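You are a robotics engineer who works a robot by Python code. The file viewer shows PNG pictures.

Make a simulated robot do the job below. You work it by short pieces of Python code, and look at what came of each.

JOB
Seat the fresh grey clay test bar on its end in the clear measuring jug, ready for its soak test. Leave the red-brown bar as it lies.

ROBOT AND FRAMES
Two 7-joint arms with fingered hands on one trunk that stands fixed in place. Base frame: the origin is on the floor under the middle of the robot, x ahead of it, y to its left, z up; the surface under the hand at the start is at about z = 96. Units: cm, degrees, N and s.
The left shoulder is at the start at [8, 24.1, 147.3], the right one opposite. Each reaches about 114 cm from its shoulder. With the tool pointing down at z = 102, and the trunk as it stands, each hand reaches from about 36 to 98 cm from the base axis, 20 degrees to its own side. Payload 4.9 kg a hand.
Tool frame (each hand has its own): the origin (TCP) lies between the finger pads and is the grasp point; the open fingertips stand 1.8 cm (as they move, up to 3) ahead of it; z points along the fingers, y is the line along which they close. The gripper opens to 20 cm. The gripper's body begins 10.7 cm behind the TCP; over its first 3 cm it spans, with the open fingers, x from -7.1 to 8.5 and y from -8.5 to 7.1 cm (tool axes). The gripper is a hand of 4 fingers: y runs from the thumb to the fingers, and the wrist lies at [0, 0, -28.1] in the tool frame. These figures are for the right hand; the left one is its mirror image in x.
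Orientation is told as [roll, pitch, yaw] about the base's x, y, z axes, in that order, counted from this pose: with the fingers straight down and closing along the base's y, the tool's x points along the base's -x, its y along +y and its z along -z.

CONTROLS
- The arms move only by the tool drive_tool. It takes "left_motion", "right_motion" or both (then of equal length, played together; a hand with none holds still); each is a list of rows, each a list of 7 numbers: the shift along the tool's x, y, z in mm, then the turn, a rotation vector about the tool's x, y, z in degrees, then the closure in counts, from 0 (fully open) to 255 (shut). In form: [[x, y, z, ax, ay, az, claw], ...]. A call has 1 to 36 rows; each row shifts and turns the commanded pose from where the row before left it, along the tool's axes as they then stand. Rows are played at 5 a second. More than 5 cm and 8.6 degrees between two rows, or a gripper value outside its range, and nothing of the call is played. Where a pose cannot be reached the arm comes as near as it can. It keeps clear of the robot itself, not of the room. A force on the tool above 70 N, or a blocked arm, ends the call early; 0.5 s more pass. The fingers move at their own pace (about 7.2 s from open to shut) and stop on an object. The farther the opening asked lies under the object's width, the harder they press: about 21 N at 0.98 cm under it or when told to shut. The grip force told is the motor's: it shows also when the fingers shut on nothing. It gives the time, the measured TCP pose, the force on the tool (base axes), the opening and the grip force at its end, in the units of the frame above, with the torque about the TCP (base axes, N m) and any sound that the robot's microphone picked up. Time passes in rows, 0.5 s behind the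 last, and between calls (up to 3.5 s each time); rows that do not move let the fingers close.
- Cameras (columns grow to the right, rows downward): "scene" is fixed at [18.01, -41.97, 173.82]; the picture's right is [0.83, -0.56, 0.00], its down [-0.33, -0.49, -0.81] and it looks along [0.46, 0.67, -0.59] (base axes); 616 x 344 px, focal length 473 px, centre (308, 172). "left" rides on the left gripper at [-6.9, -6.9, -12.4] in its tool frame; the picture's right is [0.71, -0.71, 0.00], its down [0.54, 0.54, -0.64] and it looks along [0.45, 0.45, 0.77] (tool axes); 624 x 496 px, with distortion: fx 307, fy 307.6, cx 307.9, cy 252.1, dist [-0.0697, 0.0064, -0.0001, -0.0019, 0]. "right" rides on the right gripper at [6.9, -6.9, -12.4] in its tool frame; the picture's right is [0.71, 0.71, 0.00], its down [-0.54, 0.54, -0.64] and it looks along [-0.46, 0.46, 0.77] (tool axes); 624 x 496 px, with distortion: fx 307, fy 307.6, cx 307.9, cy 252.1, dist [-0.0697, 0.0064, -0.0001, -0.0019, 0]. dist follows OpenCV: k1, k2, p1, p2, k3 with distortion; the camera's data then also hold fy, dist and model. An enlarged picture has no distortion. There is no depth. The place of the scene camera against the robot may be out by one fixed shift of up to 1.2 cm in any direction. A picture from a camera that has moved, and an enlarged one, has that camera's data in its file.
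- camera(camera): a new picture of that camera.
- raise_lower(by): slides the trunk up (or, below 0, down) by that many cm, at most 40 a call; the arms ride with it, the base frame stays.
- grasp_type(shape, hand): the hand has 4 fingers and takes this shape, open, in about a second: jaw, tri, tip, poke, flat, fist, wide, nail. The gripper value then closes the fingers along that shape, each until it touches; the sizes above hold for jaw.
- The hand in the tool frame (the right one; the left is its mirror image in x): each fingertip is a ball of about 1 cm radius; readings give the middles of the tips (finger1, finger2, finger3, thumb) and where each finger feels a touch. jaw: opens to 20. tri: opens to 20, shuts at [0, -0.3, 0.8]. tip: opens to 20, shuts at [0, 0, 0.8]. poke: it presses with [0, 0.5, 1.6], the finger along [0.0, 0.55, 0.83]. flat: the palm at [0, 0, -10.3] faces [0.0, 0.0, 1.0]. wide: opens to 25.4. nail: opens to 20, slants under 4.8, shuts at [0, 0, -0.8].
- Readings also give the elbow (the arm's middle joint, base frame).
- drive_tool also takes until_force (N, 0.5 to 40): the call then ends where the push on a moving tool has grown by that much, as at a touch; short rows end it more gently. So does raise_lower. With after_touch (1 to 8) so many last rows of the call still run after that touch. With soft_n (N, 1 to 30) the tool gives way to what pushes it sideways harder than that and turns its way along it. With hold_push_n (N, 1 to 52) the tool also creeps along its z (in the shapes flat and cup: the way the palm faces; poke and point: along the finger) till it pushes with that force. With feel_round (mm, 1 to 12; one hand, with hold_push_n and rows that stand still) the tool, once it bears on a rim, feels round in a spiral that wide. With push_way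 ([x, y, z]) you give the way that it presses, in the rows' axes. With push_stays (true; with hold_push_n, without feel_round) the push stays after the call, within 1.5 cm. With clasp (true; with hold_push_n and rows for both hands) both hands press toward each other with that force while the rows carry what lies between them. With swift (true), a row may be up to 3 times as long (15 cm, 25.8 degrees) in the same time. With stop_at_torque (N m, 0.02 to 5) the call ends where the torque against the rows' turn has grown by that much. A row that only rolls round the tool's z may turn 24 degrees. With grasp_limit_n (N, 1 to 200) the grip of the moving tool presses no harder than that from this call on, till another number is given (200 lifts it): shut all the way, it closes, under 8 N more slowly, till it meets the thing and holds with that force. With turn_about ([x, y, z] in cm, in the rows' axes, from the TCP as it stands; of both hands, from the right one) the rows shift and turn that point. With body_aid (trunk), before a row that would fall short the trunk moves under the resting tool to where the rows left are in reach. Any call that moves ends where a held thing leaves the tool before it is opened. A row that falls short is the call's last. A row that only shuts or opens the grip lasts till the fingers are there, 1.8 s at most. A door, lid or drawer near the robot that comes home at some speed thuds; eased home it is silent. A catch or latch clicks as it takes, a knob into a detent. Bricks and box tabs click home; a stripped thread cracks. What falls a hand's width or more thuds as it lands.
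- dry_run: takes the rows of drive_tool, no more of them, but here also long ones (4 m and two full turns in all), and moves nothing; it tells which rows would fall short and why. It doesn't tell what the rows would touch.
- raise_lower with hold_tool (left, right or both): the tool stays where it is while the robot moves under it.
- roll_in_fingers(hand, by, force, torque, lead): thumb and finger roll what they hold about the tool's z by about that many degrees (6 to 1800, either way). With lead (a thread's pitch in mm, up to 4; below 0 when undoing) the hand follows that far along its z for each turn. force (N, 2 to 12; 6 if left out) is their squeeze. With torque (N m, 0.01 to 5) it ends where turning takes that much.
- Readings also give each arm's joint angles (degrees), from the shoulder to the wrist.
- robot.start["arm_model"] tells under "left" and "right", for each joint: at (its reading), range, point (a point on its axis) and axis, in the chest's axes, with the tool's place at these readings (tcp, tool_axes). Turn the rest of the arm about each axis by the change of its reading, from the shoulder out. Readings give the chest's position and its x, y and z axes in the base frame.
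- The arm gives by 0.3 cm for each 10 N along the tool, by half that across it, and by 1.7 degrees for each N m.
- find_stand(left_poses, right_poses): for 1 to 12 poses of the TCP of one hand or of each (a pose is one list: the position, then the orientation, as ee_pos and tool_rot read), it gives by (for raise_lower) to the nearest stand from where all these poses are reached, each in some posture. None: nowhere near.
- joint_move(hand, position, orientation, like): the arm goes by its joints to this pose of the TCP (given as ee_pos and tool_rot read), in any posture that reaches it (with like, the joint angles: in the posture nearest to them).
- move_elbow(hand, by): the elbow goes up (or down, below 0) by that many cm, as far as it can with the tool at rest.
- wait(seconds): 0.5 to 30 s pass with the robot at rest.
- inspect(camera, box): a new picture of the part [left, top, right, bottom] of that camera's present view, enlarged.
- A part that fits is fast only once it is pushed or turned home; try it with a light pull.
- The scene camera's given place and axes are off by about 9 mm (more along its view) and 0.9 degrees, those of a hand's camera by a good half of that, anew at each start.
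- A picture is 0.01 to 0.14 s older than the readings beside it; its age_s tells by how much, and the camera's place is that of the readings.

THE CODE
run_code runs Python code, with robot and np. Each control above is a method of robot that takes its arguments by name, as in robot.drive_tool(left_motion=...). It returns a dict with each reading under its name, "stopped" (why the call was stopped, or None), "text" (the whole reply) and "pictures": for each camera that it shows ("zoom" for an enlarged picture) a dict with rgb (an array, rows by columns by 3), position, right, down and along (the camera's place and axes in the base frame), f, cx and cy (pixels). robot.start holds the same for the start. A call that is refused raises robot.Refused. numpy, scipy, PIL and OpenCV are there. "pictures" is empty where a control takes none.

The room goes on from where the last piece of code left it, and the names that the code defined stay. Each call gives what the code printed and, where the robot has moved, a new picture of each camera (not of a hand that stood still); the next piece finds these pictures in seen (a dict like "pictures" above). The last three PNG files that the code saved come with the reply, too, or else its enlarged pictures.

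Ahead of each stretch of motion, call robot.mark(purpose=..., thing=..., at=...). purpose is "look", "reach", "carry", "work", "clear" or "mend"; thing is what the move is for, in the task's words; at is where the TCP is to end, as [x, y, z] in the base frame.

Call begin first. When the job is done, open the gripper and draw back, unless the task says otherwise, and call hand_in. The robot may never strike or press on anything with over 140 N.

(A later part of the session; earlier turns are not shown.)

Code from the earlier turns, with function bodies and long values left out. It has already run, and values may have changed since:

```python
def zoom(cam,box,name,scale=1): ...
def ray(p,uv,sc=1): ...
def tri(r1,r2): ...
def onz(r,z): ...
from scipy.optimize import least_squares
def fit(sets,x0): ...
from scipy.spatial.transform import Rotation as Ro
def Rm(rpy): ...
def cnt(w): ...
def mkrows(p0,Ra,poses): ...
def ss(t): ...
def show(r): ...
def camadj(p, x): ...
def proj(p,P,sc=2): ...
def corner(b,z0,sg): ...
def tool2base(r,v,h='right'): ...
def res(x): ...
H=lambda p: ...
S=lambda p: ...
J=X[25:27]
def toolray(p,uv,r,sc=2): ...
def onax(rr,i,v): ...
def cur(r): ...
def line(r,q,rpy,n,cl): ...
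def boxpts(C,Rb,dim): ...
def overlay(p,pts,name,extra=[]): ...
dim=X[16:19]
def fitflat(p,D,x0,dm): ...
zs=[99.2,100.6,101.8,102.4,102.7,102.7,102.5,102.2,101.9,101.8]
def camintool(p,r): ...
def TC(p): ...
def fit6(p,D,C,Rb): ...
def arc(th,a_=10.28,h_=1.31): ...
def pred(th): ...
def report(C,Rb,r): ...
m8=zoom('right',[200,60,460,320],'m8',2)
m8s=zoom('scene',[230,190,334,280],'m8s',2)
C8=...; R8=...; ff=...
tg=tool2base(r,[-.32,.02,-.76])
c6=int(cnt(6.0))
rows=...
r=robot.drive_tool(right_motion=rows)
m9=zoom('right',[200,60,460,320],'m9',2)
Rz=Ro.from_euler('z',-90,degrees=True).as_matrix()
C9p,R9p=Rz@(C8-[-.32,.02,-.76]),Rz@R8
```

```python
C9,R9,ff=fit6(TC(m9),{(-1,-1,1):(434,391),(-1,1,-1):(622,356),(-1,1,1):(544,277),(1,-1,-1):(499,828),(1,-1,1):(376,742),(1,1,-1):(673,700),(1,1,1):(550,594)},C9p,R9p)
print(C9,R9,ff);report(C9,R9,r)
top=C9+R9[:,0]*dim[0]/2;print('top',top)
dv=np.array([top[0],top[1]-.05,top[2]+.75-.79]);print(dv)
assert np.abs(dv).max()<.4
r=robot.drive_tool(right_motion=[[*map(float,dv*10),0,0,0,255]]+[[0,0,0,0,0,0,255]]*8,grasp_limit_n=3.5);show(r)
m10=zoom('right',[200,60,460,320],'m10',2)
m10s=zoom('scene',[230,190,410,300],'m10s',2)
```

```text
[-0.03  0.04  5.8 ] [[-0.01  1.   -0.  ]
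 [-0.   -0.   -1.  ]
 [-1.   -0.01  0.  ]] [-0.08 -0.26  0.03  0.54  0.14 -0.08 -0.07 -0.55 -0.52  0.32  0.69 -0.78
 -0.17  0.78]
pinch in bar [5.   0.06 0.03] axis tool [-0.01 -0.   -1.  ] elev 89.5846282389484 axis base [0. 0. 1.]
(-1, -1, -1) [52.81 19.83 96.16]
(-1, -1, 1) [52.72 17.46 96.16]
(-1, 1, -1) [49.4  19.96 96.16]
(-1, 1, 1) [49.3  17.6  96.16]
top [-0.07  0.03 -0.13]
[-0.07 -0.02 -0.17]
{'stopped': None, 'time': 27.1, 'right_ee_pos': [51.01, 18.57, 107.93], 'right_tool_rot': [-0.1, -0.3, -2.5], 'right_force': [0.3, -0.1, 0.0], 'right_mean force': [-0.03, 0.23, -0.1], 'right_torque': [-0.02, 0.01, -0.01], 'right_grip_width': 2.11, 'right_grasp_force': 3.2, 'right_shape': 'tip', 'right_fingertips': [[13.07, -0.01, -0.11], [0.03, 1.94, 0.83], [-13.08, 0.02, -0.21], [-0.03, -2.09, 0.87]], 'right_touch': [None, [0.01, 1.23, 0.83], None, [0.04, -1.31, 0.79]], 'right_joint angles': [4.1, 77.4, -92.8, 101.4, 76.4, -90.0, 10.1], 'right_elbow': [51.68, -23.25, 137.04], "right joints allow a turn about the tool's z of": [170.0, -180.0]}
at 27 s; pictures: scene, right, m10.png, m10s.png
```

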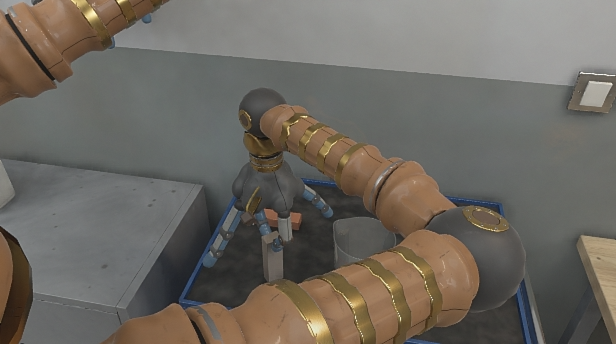

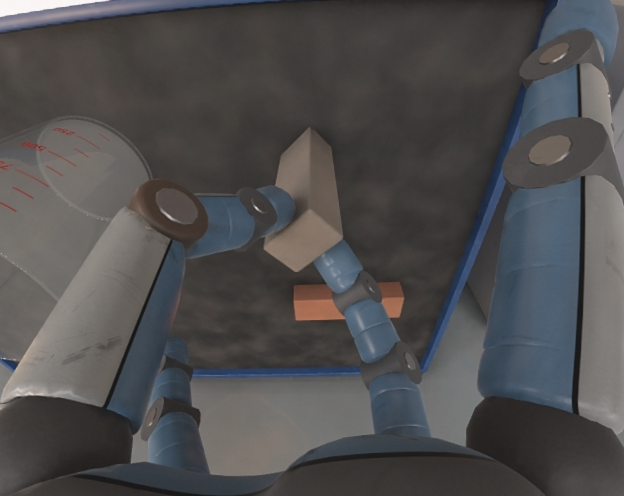

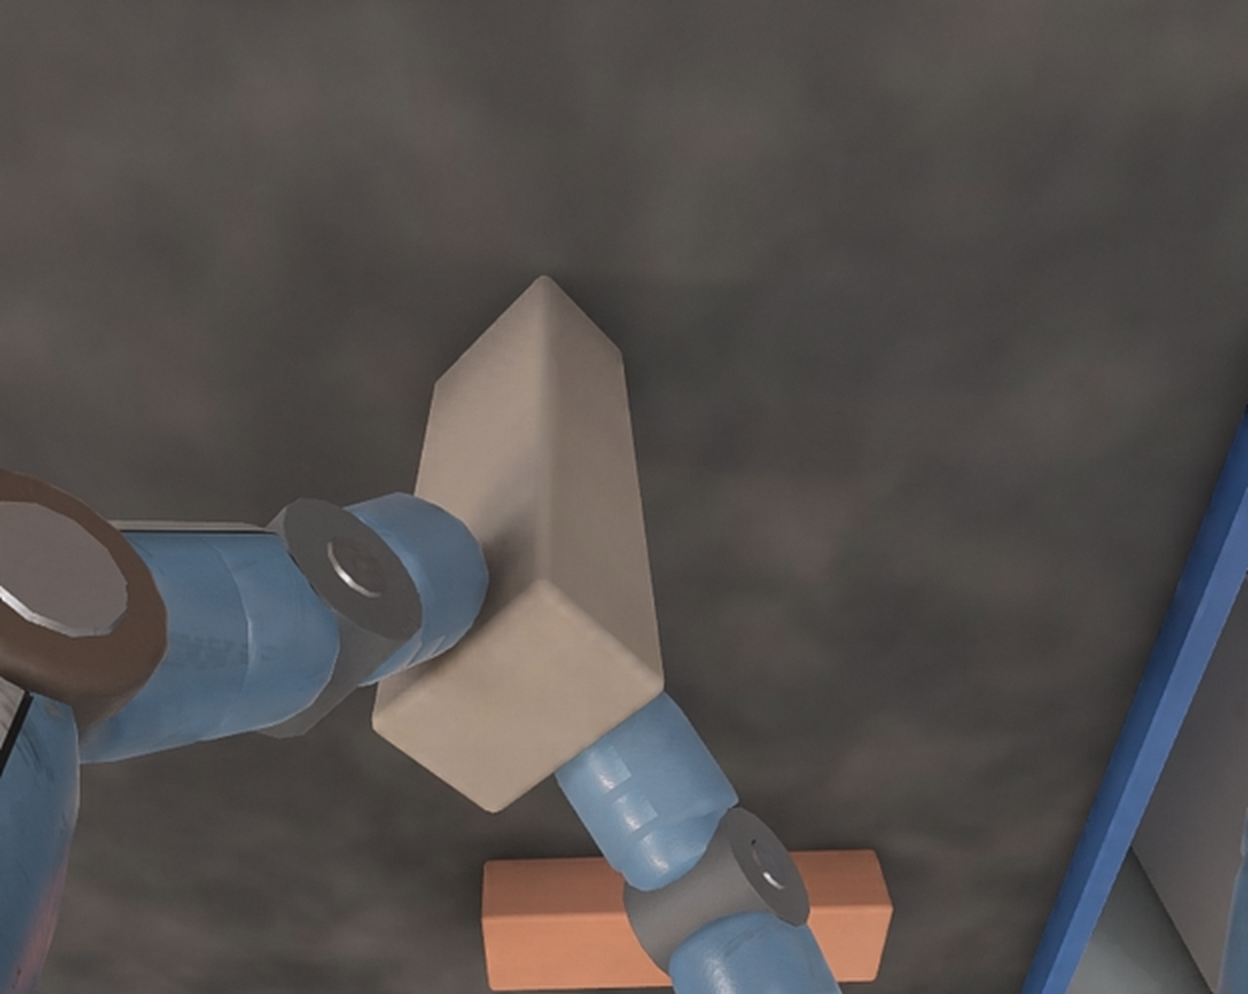

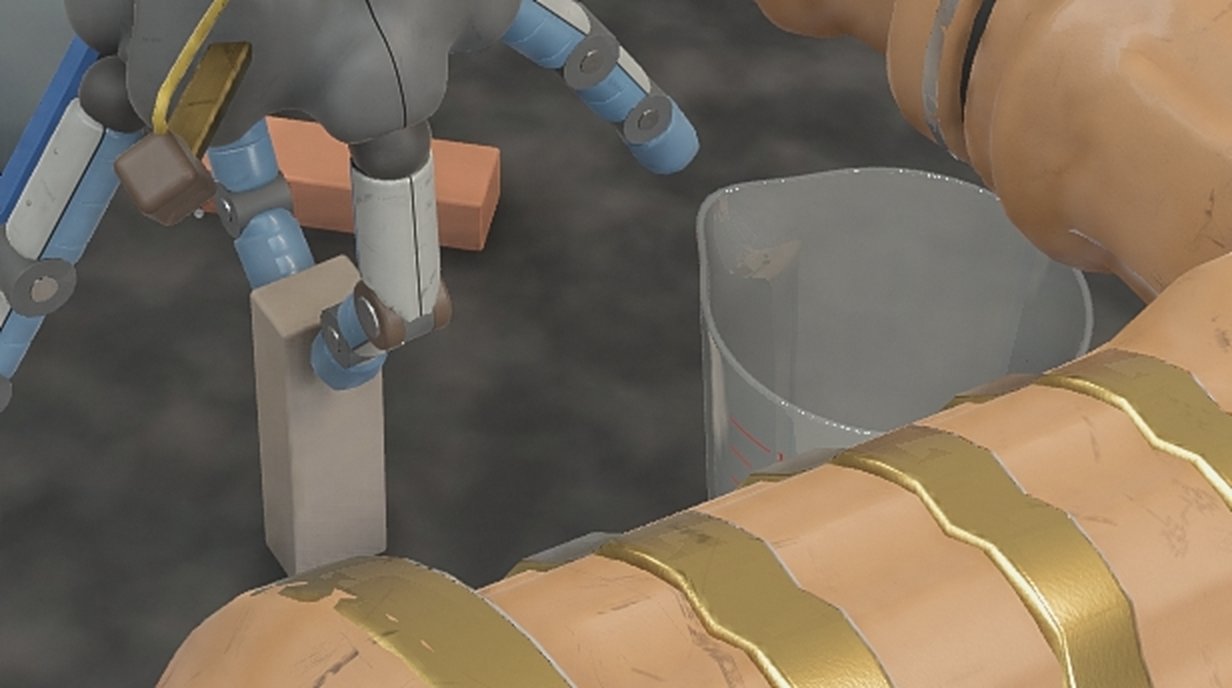

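```python
r_g2=r
robot.mark(purpose='carry',thing='grey clay test bar',at=[64.55,6.65,108.35])
r=robot.drive_tool(right_motion=[[0,0,-3,0,0,0,255],[0,0,-5,0,0,0,255]]);show(r)
m11=zoom('right',[200,60,460,320],'m11',2)
D10={(-1,-1,1):(436,384),(-1,1,-1):(622,351),(-1,1,1):(544,273),(1,-1,-1):(494,815),(1,-1,1):(371,726),(1,1,-1):(666,690),(1,1,1):(544,582)}
C10,R10,ff=fit6(TC(m10),D10,C9,R9);print(C10,R10,ff);report(C10,R10,r_g2)
overlay(TC(m11),{},'m11',list(boxpts(C10,R10,dim).values()))
```

```text
{'stopped': None, 'time': 28.0, 'right_ee_pos': [51.17, 18.55, 108.8], 'right_tool_rot': [-0.1, -0.4, -2.5], 'right_force': [-0.5, -0.1, -2.1], 'right_torque': [-0.01, 0.0, -0.01], 'right_grip_width': 2.15, 'right_grasp_force': 3.4, 'right_shape': 'tip', 'right_fingertips': [[13.07, -0.01, -0.11], [0.03, 1.94, 0.83], [-12.92, 0.0, -0.06], [-0.03, -2.09, 0.87]], 'right_touch': [None, [0.06, 1.18, 0.83], None, [-0.04, -1.22, 0.85]], 'right_joint angles': [4.1, 77.8, -92.1, 101.7, 76.9, -90.6, 10.2], 'right_elbow': [51.84, -22.9, 137.75], "right joints allow a turn about the tool's z of": [170.0, -180.0]}
[-0.04 -0.    6.06] [[-0.01  1.    0.  ]
 [-0.01  0.   -1.  ]
 [-1.   -0.01  0.01]] [-0.91  0.18  0.04  1.04  1.35 -0.98 -1.18 -0.82  0.3   1.88  0.15 -1.96
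  0.26  0.71]
pinch in bar [ 5.26  0.11 -0.04] axis tool [-0.01 -0.01 -1.  ] elev 89.25981311476686 axis base [ 0.01 -0.01  1.  ]
(-1, -1, -1) [52.8  19.69 95.93]
(-1, -1, 1) [52.69 17.32 95.92]
(-1, 1, -1) [49.39 19.85 95.96]
(-1, 1, 1) [49.27 17.49 95.95]
at 28 s; pictures: scene, right, m11.png
```

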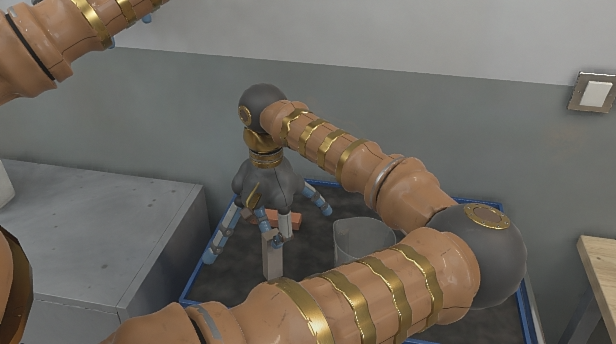

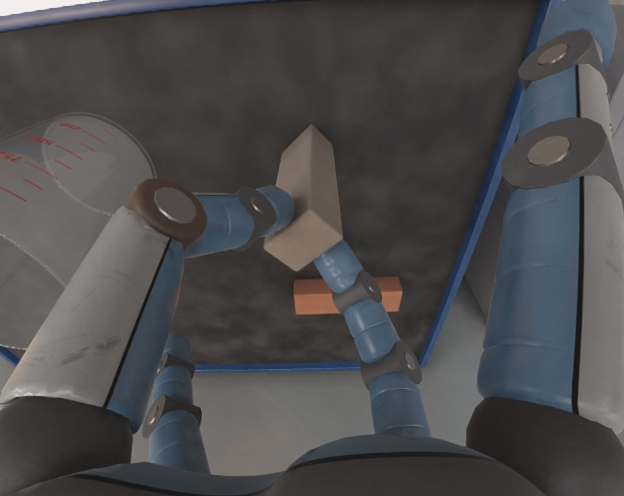

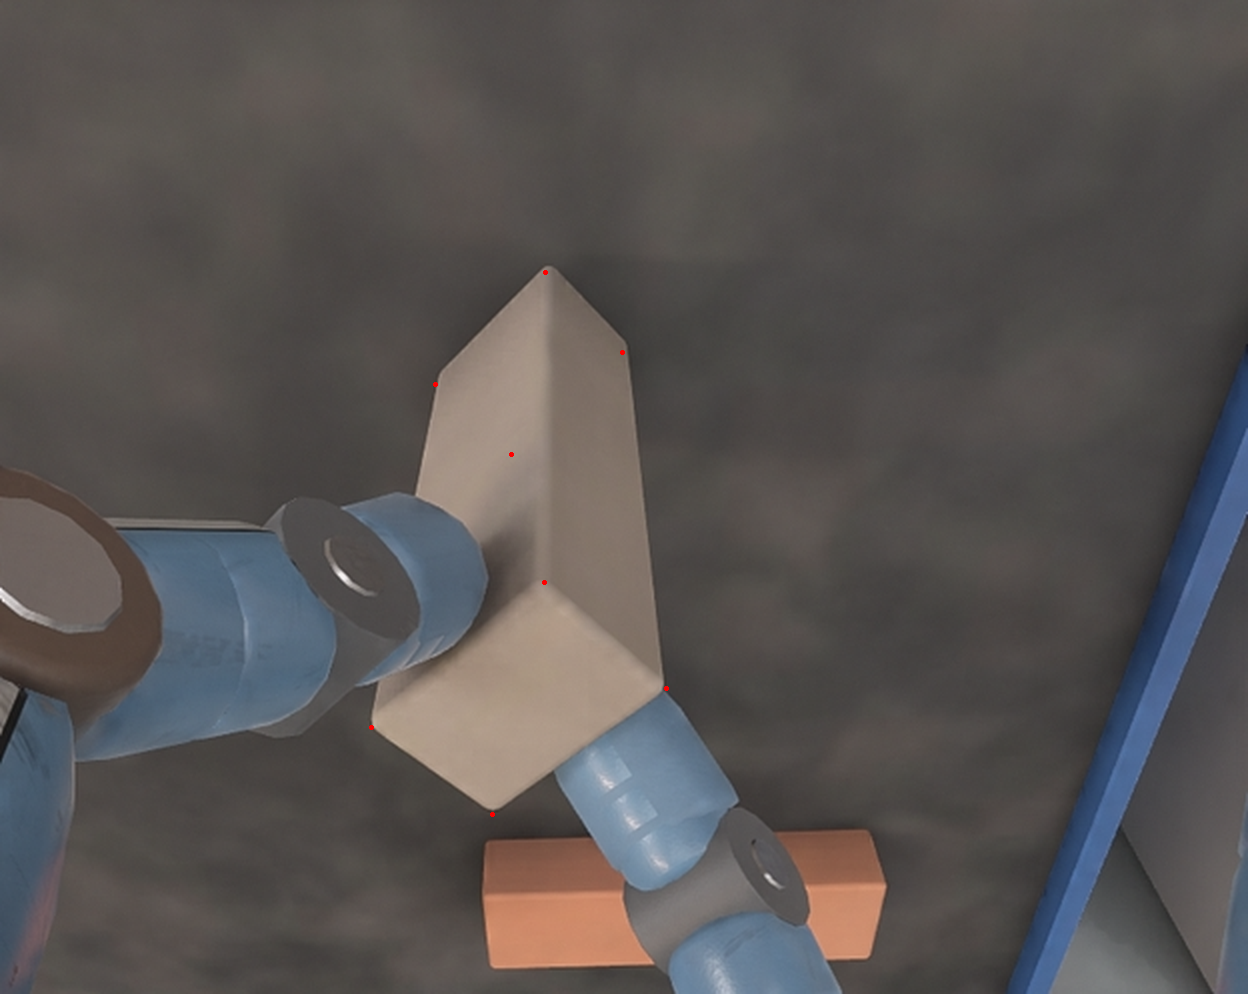

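```python
p,R=cur(r);tg=np.array([64.5,6.65,124.6]);N=24;poses=[]
rv=Ro.from_matrix(R.T@Rm([0,0,17])).as_rotvec()
for i in range(1,N+1):
    t=i/N;hh=ss((t-.3)/.7)
    z=p[2]+(125.0-p[2])*ss(t/.62)-.4*ss((t-.85)/.15)
    poses.append((np.r_[p[:2]+(tg[:2]-p[:2])*hh,z],R@Ro.from_rotvec(rv*ss(t)).as_matrix(),255))
rows=mkrows(p,R,poses);dr=robot.dry_run(right_motion=rows)['text'];print(dr)
assert 'every row' in dr
r=robot.drive_tool(right_motion=rows);show(r)
m12=zoom('right',[180,30,440,290],'m12',2)
m12s=zoom('scene',[280,130,460,310],'m12s',2)
ring=lambda cx,cy,z,R_:[[cx+R_*np.cos(t),cy+R_*np.sin(t),z] for t in np.radians(np.arange(0,360,15))]
overlay(H(m12),{},'m12',ring(*J,110.64,5.89)+ring(64.55,6.25,96.57,4.7)+[[62.64,12.97,110.83]])
```

```text
every row is in reach
right fingertips at the last pose, as now bent (base frame): [[51.9, 2.9, 124.6], [63.8, 8.6, 123.7], [76.9, 10.4, 124.7], [65.0, 4.7, 123.7]]
{'stopped': None, 'time': 33.1, 'right_ee_pos': [64.45, 6.56, 124.55], 'right_tool_rot': [0.0, -0.1, 16.5], 'right_force': [0.5, 0.1, -2.2], 'right_torque': [0.02, 0.01, -0.01], 'right_grip_width': 2.15, 'right_grasp_force': 3.5, 'right_shape': 'tip', 'right_fingertips': [[13.07, -0.01, -0.11], [0.03, 1.94, 0.83], [-12.92, 0.0, -0.06], [-0.03, -2.09, 0.87]], 'right_touch': [None, [0.01, 1.19, 0.86], None, [0.02, -1.3, 0.85]], 'right_joint angles': [16.5, 87.9, -80.8, 96.1, 88.5, -99.3, -27.2], 'right_elbow': [52.1, -33.14, 146.12], "right joints allow a turn about the tool's z of": [200.0, -140.0]}
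at 33 s; pictures: scene, right, m12s.png, m12.png
```

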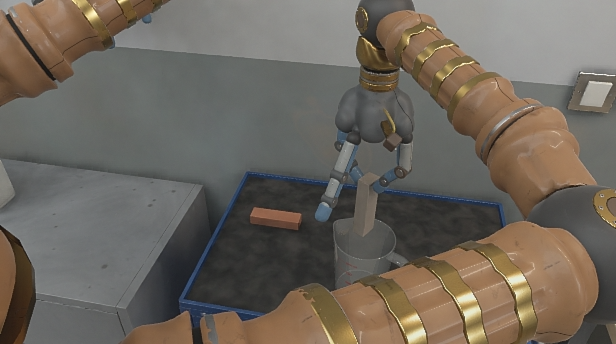

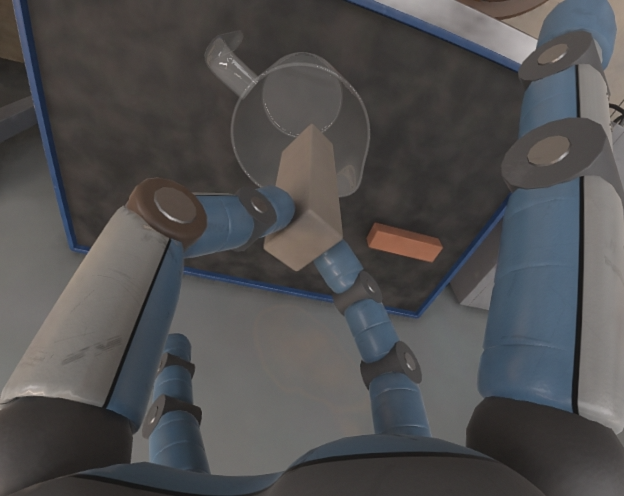

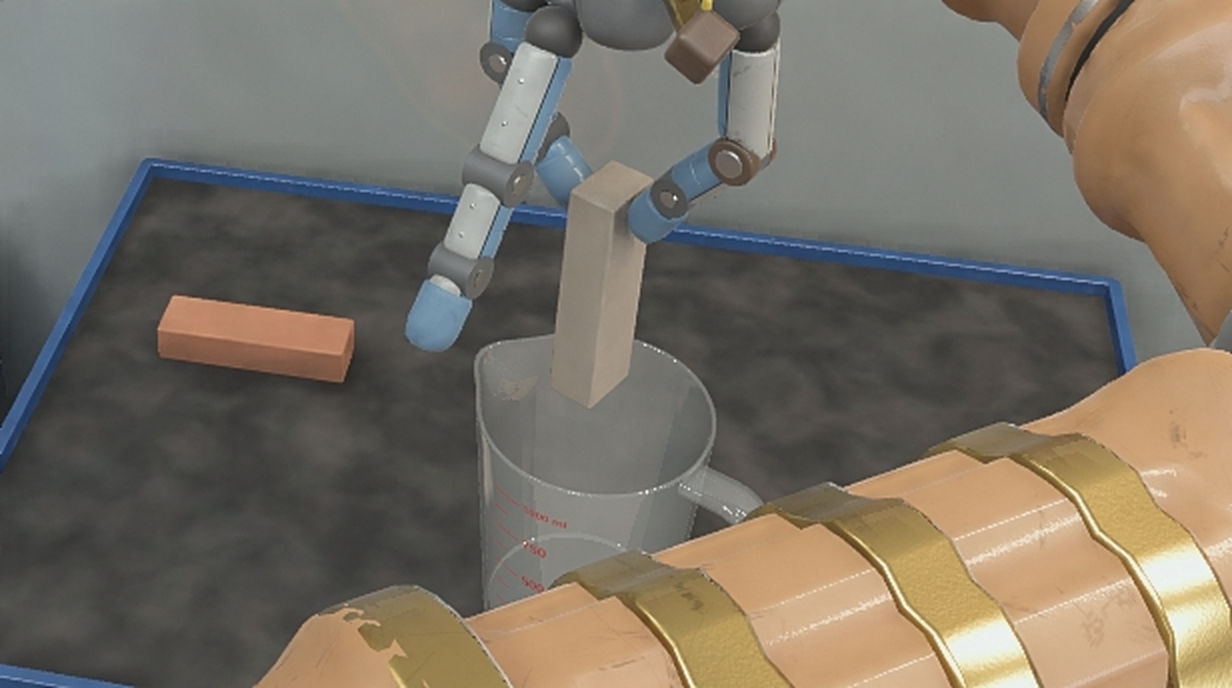

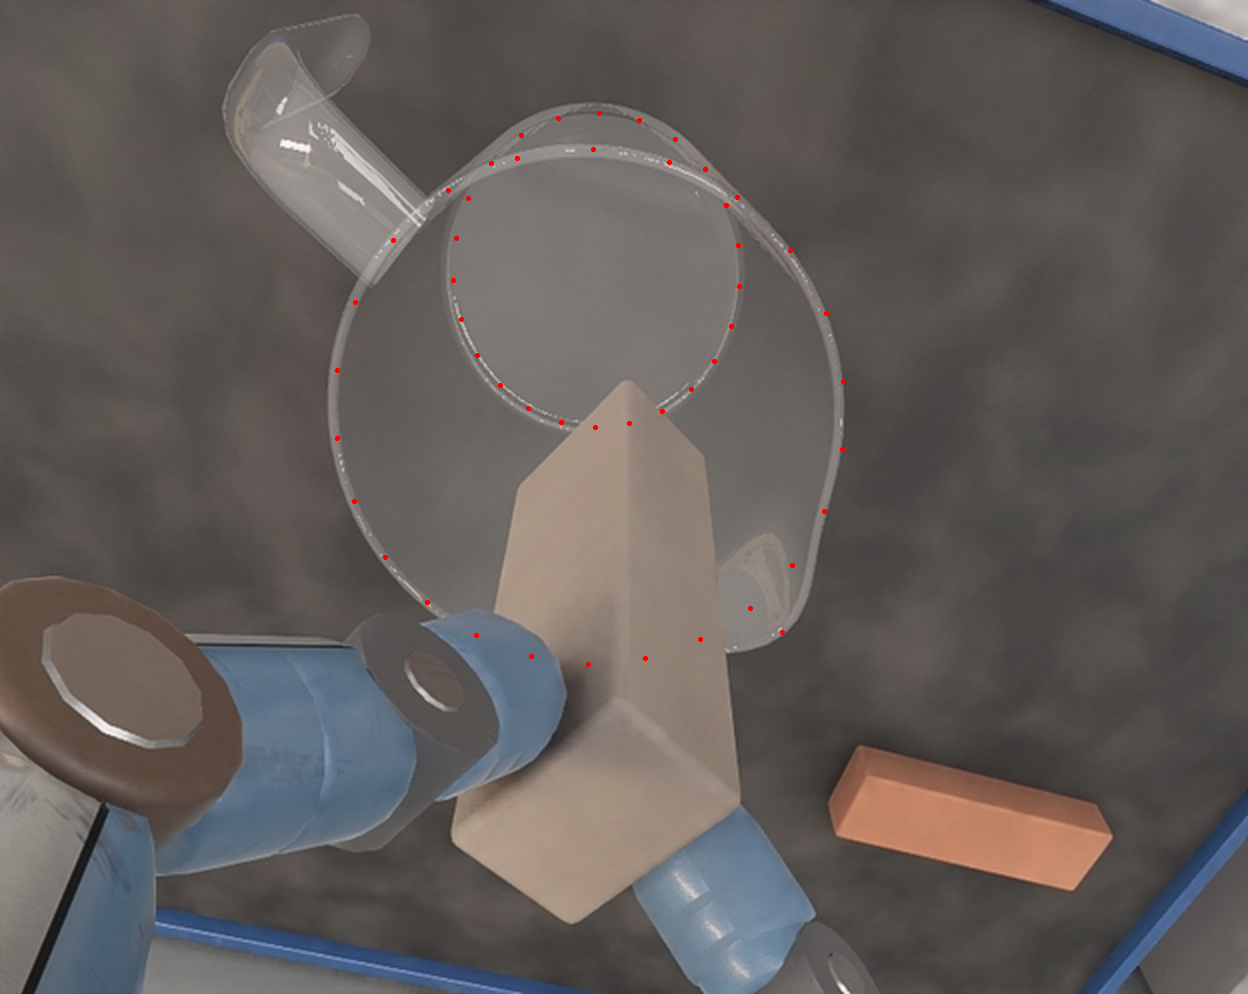

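```python
rp=[(333,400),(352,302),(392,238),(448,190),(517,158),(593,148),(669,163),(737,200),(788,251),(823,313),(838,382),(351,501),(384,558),(426,602)]
def fitring(p,pts,R_,x0):
    so=least_squares(lambda x:[np.linalg.norm(onz(ray(p,uv,2),x[2])[:2]-x[:2])-R_ for uv in pts],x0);return so.x,np.std(so.fun)
jt,_=fitring(TC(m12),rp,5.89,[0,0,14]);print(jt,_,tool2base(r,jt))
print('spout',onz(ray(TC(m12),(781,633),2),jt[2]-.15))
C12,R12,ff=fit6(TC(m12),{(-1,-1,1):(519,486),(-1,1,-1):(705,456),(-1,1,1):(628,377),(1,-1,-1):(571,926),(1,-1,1):(450,839),(1,1,-1):(742,804),(1,1,1):(621,699)},C10,R10);print(C12,R12,ff);report(C12,R12,r)
for n,uv,xx in (('thpip',(731,161),1.23),('thdip',(671,200),1.09),('thback',(712,193),0),('thback2',(692,206),0)):
    print(n,onax(toolray(S(m12s),uv,r),0,xx))
print('thDIP',onax(ray(TC(m11),(354,566),2),0,1.09),'f2DIP',onax(ray(TC(m11),(770,863),2),0,1.09))
```

```text
[-0.17 -0.36 14.19] 0.014254196015880525 [ 64.74   6.27 110.36]
spout [-0.14  6.67 14.04]
[ 0.09 -0.07  6.08] [[-0.04  1.    0.01]
 [ 0.    0.01 -1.  ]
 [-1.   -0.04 -0.  ]] [-0.86  1.39  0.3   0.27  0.81 -1.21 -0.73 -1.36 -0.17  0.95  0.33 -0.62
  0.27  0.66]
pinch in bar [ 5.28  0.1  -0.05] axis tool [-0.04  0.   -1.  ] elev 87.8506574880485 axis base [0.03 0.01 1.  ]
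(-1, -1, -1) [ 65.5    8.01 112.48]
(-1, -1, 1) [ 66.16   5.73 112.48]
(-1, 1, -1) [ 62.22   7.06 112.6 ]
(-1, 1, 1) [ 62.88   4.78 112.6 ]
thpip [ 1.23 -6.26 -5.08]
thdip [ 1.09 -3.63 -1.67]
thback [ 0.   -4.98 -2.08]
thback2 [-0.   -4.11 -0.94]
thDIP [ 1.09 -3.62 -1.66] f2DIP [ 1.09  3.79 -1.08]
at 33 s; pictures: none, as the robot has not moved
```

```python
I=np.eye(3);N=14;dv=np.array([-.13,0.,14.2]);Ry=lambda a_:Ro.from_euler('y',a_,degrees=True).as_matrix()
rows=mkrows([0,0,0],I,[(dv*ss(i/N),Ry(-1.8*ss(i/N)),255) for i in range(1,N+1)])
r=robot.drive_tool(right_motion=rows);show(r)
m13=zoom('right',[110,10,510,380],'m13',2)
m13s=zoom('scene',[310,195,430,315],'m13s',2)
print({k:proj(TC(m13),v) for k,v in boxpts(C12,R12,dim).items()})
```

```text
{'stopped': None, 'time': 36.2, 'right_ee_pos': [64.55, 6.72, 110.35], 'right_tool_rot': [-0.1, -2.1, 16.6], 'right_force': [0.7, -0.2, -1.9], 'right_torque': [0.01, 0.02, 0.04], 'right_grip_width': 2.15, 'right_grasp_force': 3.6, 'right_shape': 'tip', 'right_fingertips': [[13.07, -0.01, -0.11], [0.03, 1.94, 0.83], [-12.92, 0.0, -0.06], [-0.03, -2.09, 0.87]], 'right_touch': [None, [0.03, 1.18, 0.85], None, [-0.01, -1.34, 0.78]], 'right_joint angles': [17.6, 78.9, -90.1, 96.7, 76.9, -90.4, -27.7], 'right_elbow': [51.11, -33.45, 138.58], "right joints allow a turn about the tool's z of": [210.0, -140.0]}
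{(-1, -1, -1): array([601.56, 455.09]), (-1, -1, 1): array([549.12, 406.55]), (-1, 1, -1): array([677.71, 385.17]), (-1, 1, 1): array([625.16, 329.87]), (1, -1, -1): array([584.94, 706.98]), (1, -1, 1): array([502.18, 648.79]), (1, 1, -1): array([703.16, 623.66]), (1, 1, 1): array([619.98, 552.4 ])}
at 36 s; pictures: scene, right, m13.png, m13s.png
```

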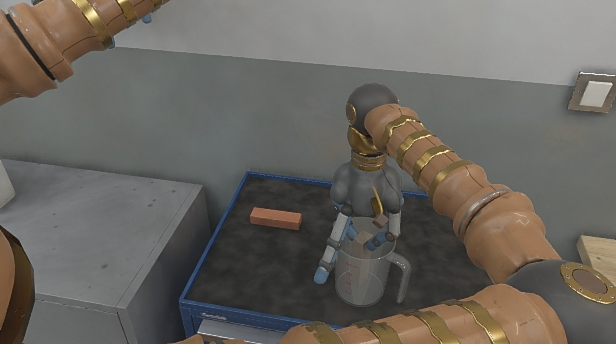

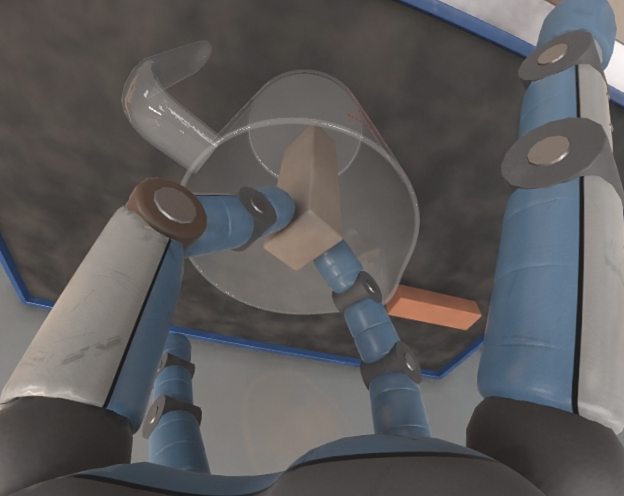

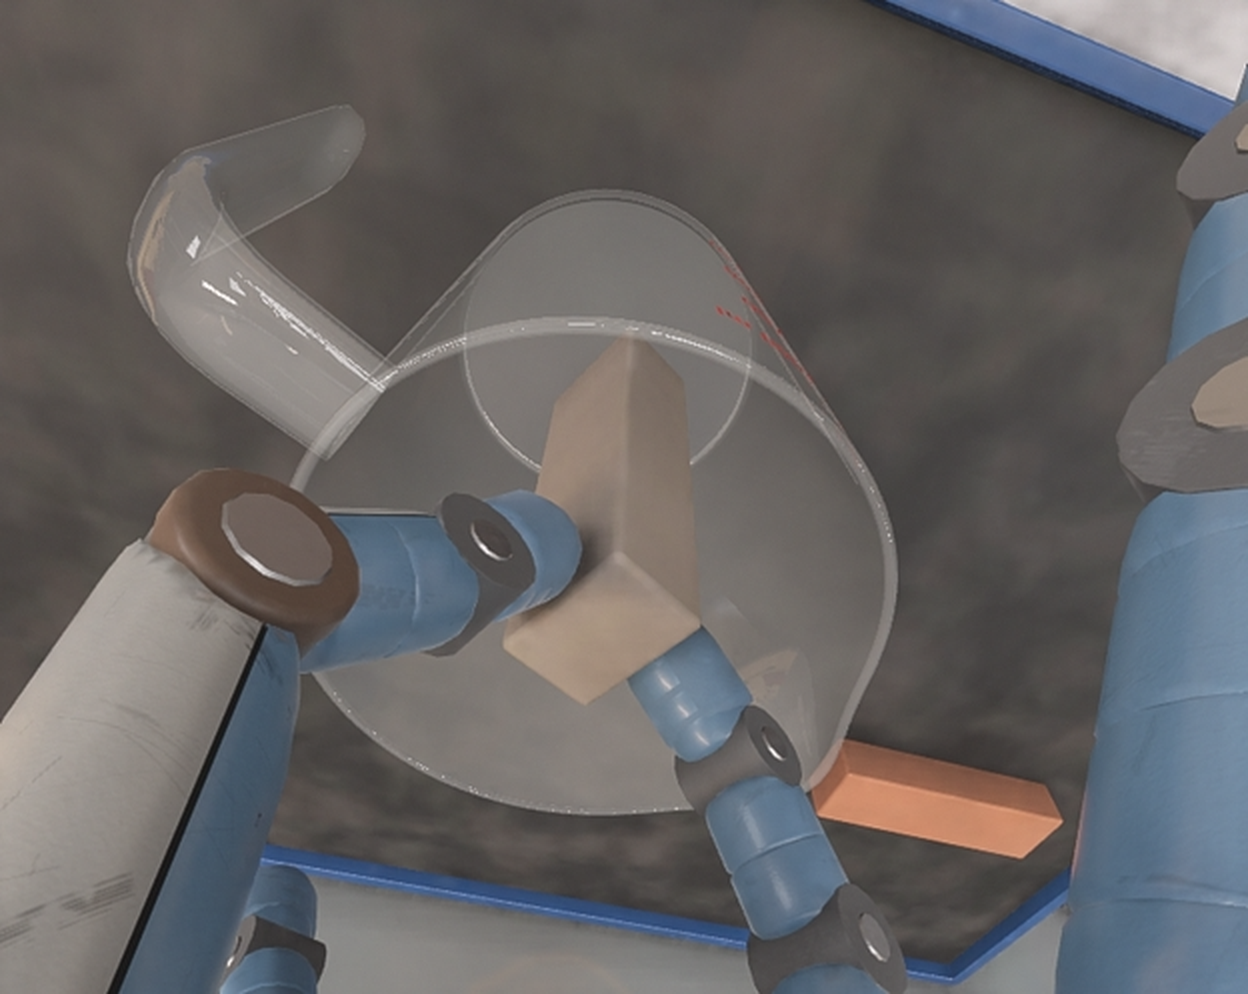

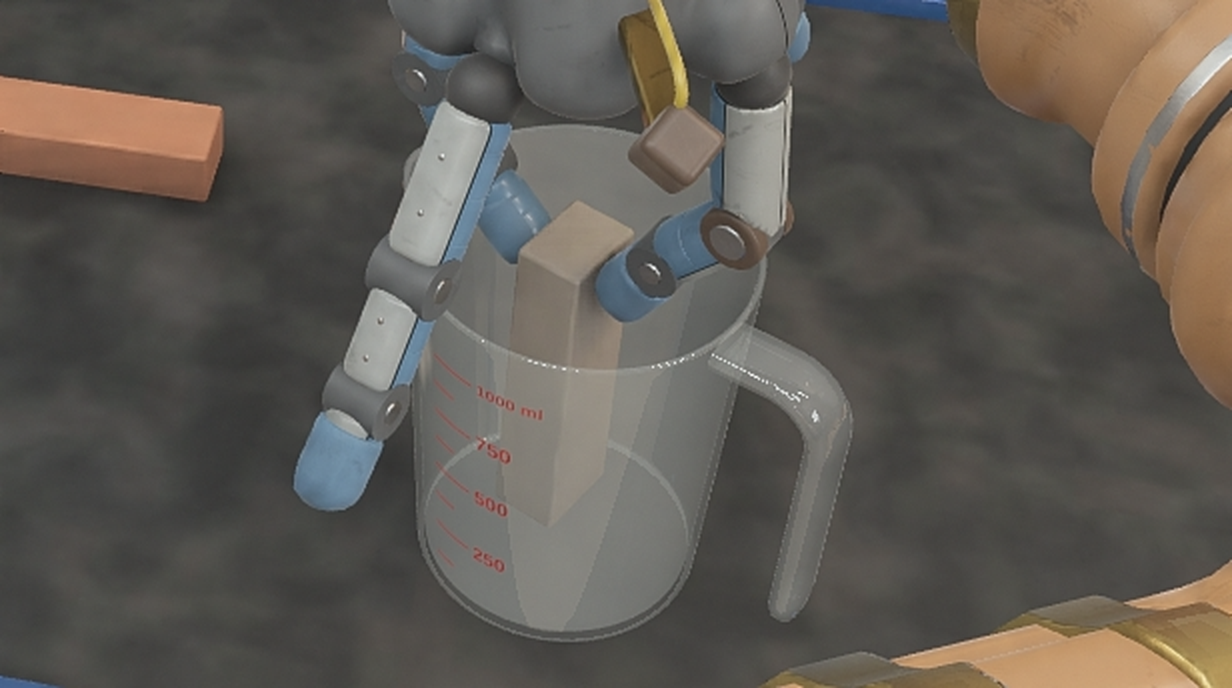

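```python
def TB(p,r):
    q=TC(p);pt,Rt=cur(r);q['position']=pt+Rt@q['position']
    for k in('right','down','along'):q[k]=Rt@q[k]
    return q
jb,_=fitring(TB(m13,r),[(298,480),(330,430),(385,383),(460,343),(580,324),(680,335),(760,372),(830,428),(875,495),(325,695),(380,745),(450,783),(540,808)],5.89,[64.7,6.3,110.4])
pt,Rt=cur(r);off=Rt.T@(jb-pt);print(jb,_,off)
assert abs(off[0])<.5 and -.8<off[1]<.1
dn=Rt.T@np.array([0,0,-1.])
steps=[4,4,4,2.5,1.5]+[1]*10
r=robot.drive_tool(right_motion=[[*map(float,dn*k),0,0,0,255] for k in steps],until_force=1.6);show(r);print(r['text'][:300])
m14=zoom('right',[110,10,510,380],'m14',2)
m14s=zoom('scene',[310,195,430,315],'m14s',2)
```

```text
[ 64.79   6.31 110.43] 0.04347700618065528 [-0.11 -0.46 -0.07]
{'stopped': "stopped in row 11 (right hand): the force on the tool changed by as much as was asked; the commanded pose now lies on the row's line, as far along as the tool got", 'time': 39.0, 'right_ee_pos': [64.67, 6.7, 108.29], 'right_tool_rot': [-0.1, -2.1, 16.6], 'right_force': [-0.6, 0.6, -0.3], 'right_torque': [0.01, -0.02, 0.03], 'right_grip_width': 2.15, 'right_grasp_force': 3.2, 'right_shape': 'tip', 'right_fingertips': [[13.07, -0.01, -0.11], [0.03, 1.94, 0.83], [-12.92, 0.0, -0.06], [-0.03, -2.09, 0.87]], 'right_touch': [None, [0.06, 1.22, 0.73], None, [0.04, -1.37, 0.79]], 'right_joint angles': [17.6, 77.9, -91.7, 96.1, 75.7, -88.8, -27.9], 'right_elbow': [50.84, -33.21, 138.05], "right joints allow a turn about the tool's z of": [210.0, -140.0]}
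time: 39.0
left_ee_pos: [36.49, 66.26, 139.88]
left_tool_rot: [-0.1, 0.0, 0.1]
left_force: [-0.7, -0.9, 0.0]
left_torque: [0.03, 0.0, 0.0]
left_grip_width: 19.97
left_grasp_force: 0.1
left_shape: jaw
left_fingertips: [[-10.94, 0.02, 0.84], [0.0, 10.96, 0.75], [11.0, 0.05, 0.74], [0.03, -10.96, 0.86]
at 39 s; pictures: scene, right, m14.png, m14s.png
```

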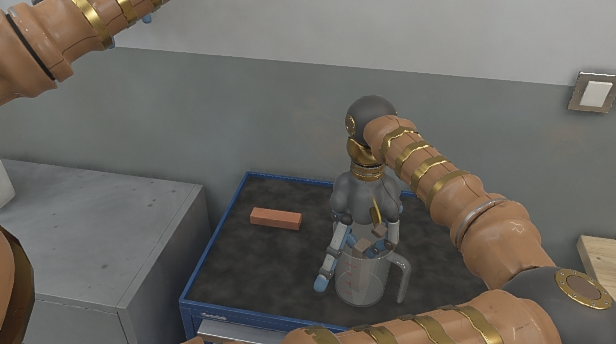

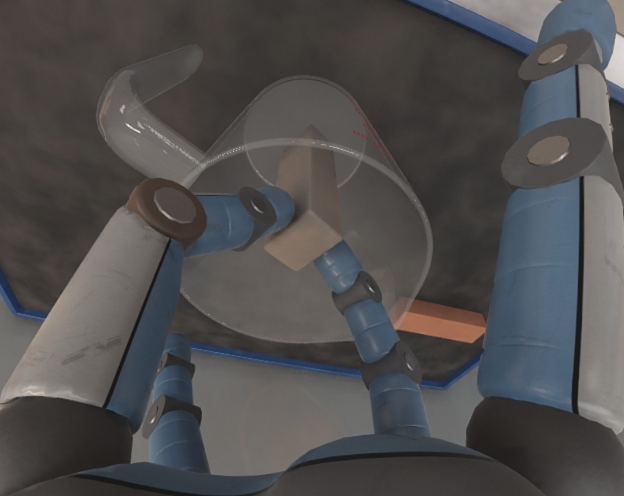

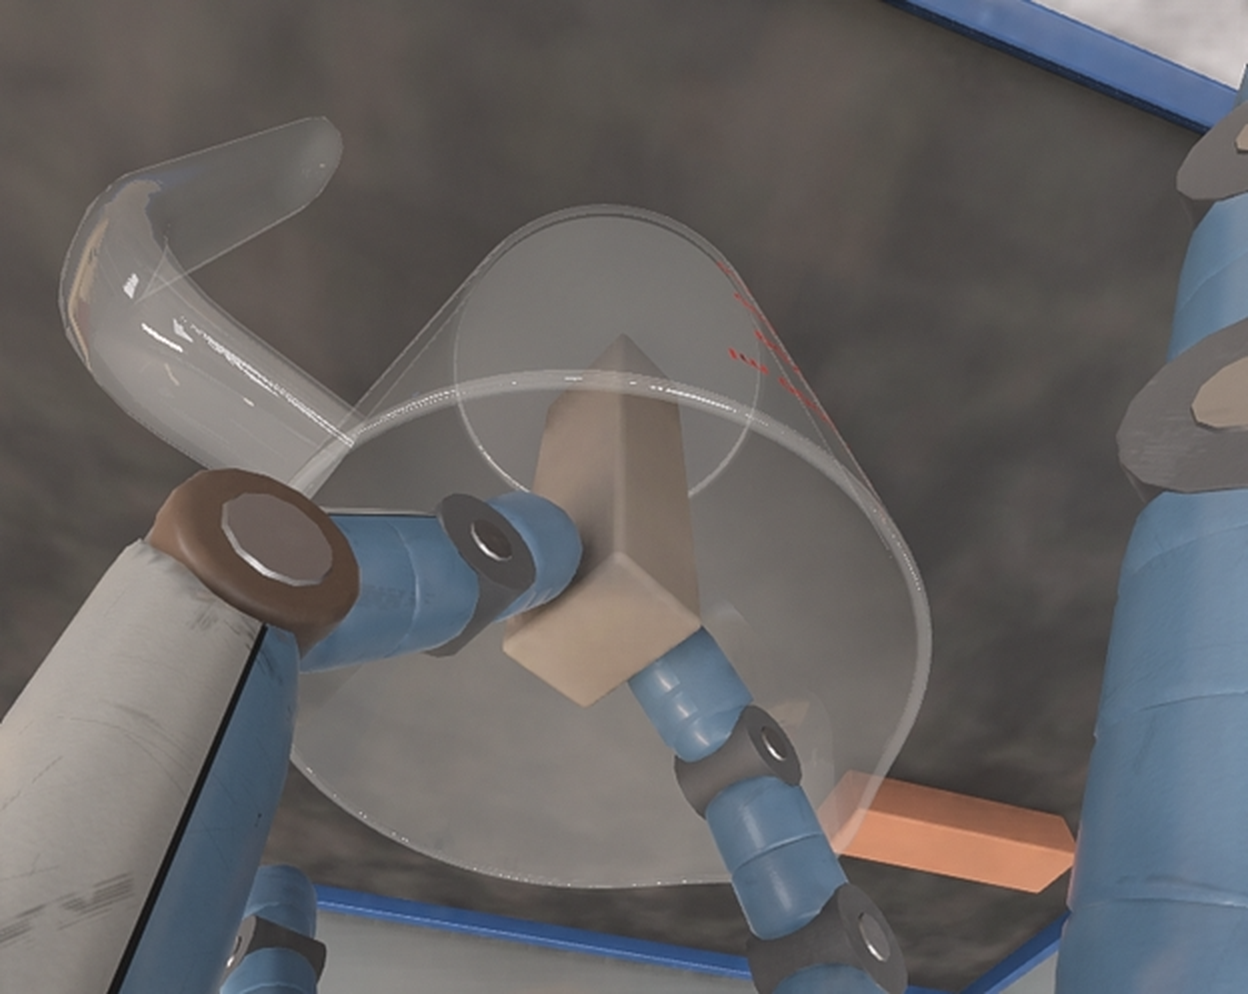

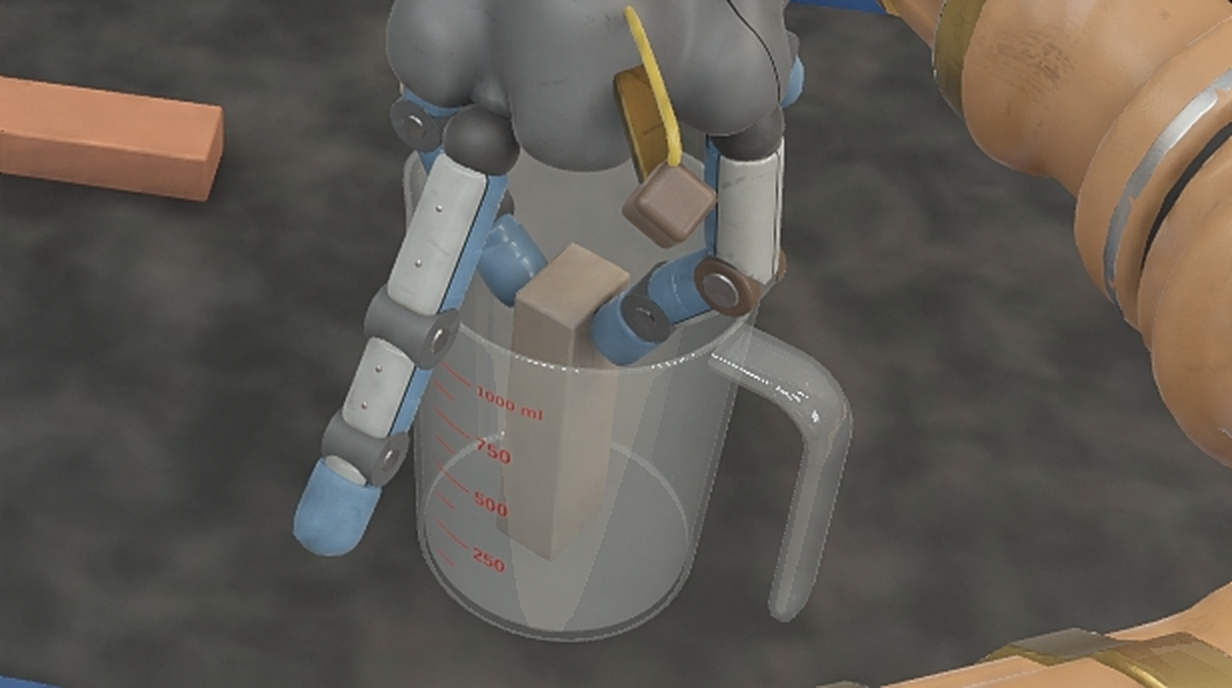

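```python
robot.mark(purpose='clear',thing='grey clay test bar',at=[64.6,6.7,130.0])
c3=int(round(cnt(3.1)))
r=robot.drive_tool(right_motion=[[0,0,0,0,0,0,c3]]*2);show(r)
assert r['right_grip_width']>2.8 and not any(r.get('right_touch') or [])
steps=[3,6,10,14,18,22,24,24,24,22,18,14,10,6,2]
zs=np.cumsum(steps)
rows=[[*map(float,-dn*k),0,0,0,(c3 if z<30 else int(cnt(4.0)) if z<55 else 0)] for k,z in zip(steps,zs)]
r=robot.drive_tool(right_motion=rows);show(r);print(r['text'][-400:])
m15=zoom('right',[190,20,420,220],'m15',2)
m15s=zoom('scene',[240,190,430,315],'m15s',2)
```

```text
{'stopped': None, 'time': 40.5, 'right_ee_pos': [64.66, 6.74, 108.31], 'right_tool_rot': [0.0, -2.1, 16.6], 'right_force': [-0.3, -1.2, 0.0], 'right_mean force': [0.45, -0.39, 0.24], 'right_torque': [0.03, 0.01, 0.02], 'right_grip_width': 3.19, 'right_grasp_force': 0.1, 'right_shape': 'tip', 'right_fingertips': [[13.84, 0.06, -0.67], [0.03, 2.47, 0.78], [-14.12, 0.01, -0.87], [0.05, -2.5, 0.8]], 'right_touch': [None, [0.55, 6.23, -2.18], None, None], 'right_joint angles': [17.5, 77.9, -91.6, 96.0, 75.7, -88.8, -27.9], 'right_elbow': [50.76, -33.2, 137.8], "right joints allow a turn about the tool's z of": [210.0, -140.0]}
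Traceback (most recent call last):
  File "code29", line 4, in <module>
    assert r['right_grip_width']>2.8 and not any(r.get('right_touch') or [])
           ^^^^^^^^^^^^^^^^^^^^^^^^^^^^^^^^^^^^^^^^^^^^^^^^^^^^^^^^^^^^^^^^^
AssertionError
at 41 s; pictures: scene, right
```

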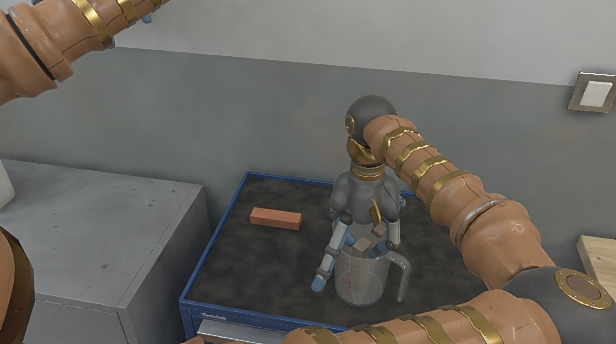

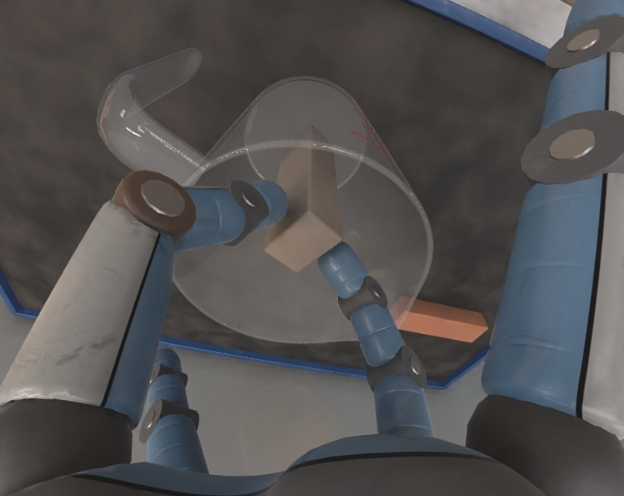

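```python
steps=[3,6,10,14,18,22,24,24,24,22,18,14,10,6,2]
zs=np.cumsum(steps)
rows=[[*map(float,-dn*k),0,0,0,(c3 if z<30 else int(cnt(4.0)) if z<55 else 0)] for k,z in zip(steps,zs)]
r=robot.drive_tool(right_motion=rows);show(r);print(r['text'][-400:])
m15=zoom('right',[190,20,420,220],'m15',2)
m15s=zoom('scene',[310,195,430,315],'m15s',2)
```

```text
{'stopped': None, 'time': 43.9, 'right_ee_pos': [64.7, 6.67, 130.08], 'right_tool_rot': [-0.2, -2.1, 16.6], 'right_force': [-0.3, -0.1, 0.3], 'right_torque': [-0.04, 0.01, 0.04], 'right_grip_width': 20.02, 'right_grasp_force': 0.1, 'right_shape': 'tip', 'right_fingertips': [[14.65, 0.02, -1.34], [-0.04, 10.93, 0.88], [-14.62, 0.0, -1.26], [0.02, -11.04, 0.79]], 'right_joint angles': [16.7, 94.5, -80.4, 95.8, 93.4, -98.3, -27.0], 'right_elbow': [51.62, -32.94, 151.63], "right joints allow a turn about the tool's z of": [200.0, -140.0]}
-1.34], [-0.04, 10.93, 0.88], [-14.62, 0.0, -1.26], [0.02, -11.04, 0.79]]
right_joint angles: [16.7, 94.5, -80.4, 95.8, 93.4, -98.3, -27.0]
right_elbow: [51.62, -32.94, 151.63]
right joints allow a turn about the tool's z of: [200.0, -140.0]
trunk travel left (down, up): [-49.1, 34.9]
chest position: [0.78, 0.26, 147.31]
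chest axes: [[1.0, 0.0, -0.0048], [0.0, 1.0, -0.0015], [0.0048, 0.0015, 1.0]]
at 44 s; pictures: scene, right, m15.png, m15s.png
```

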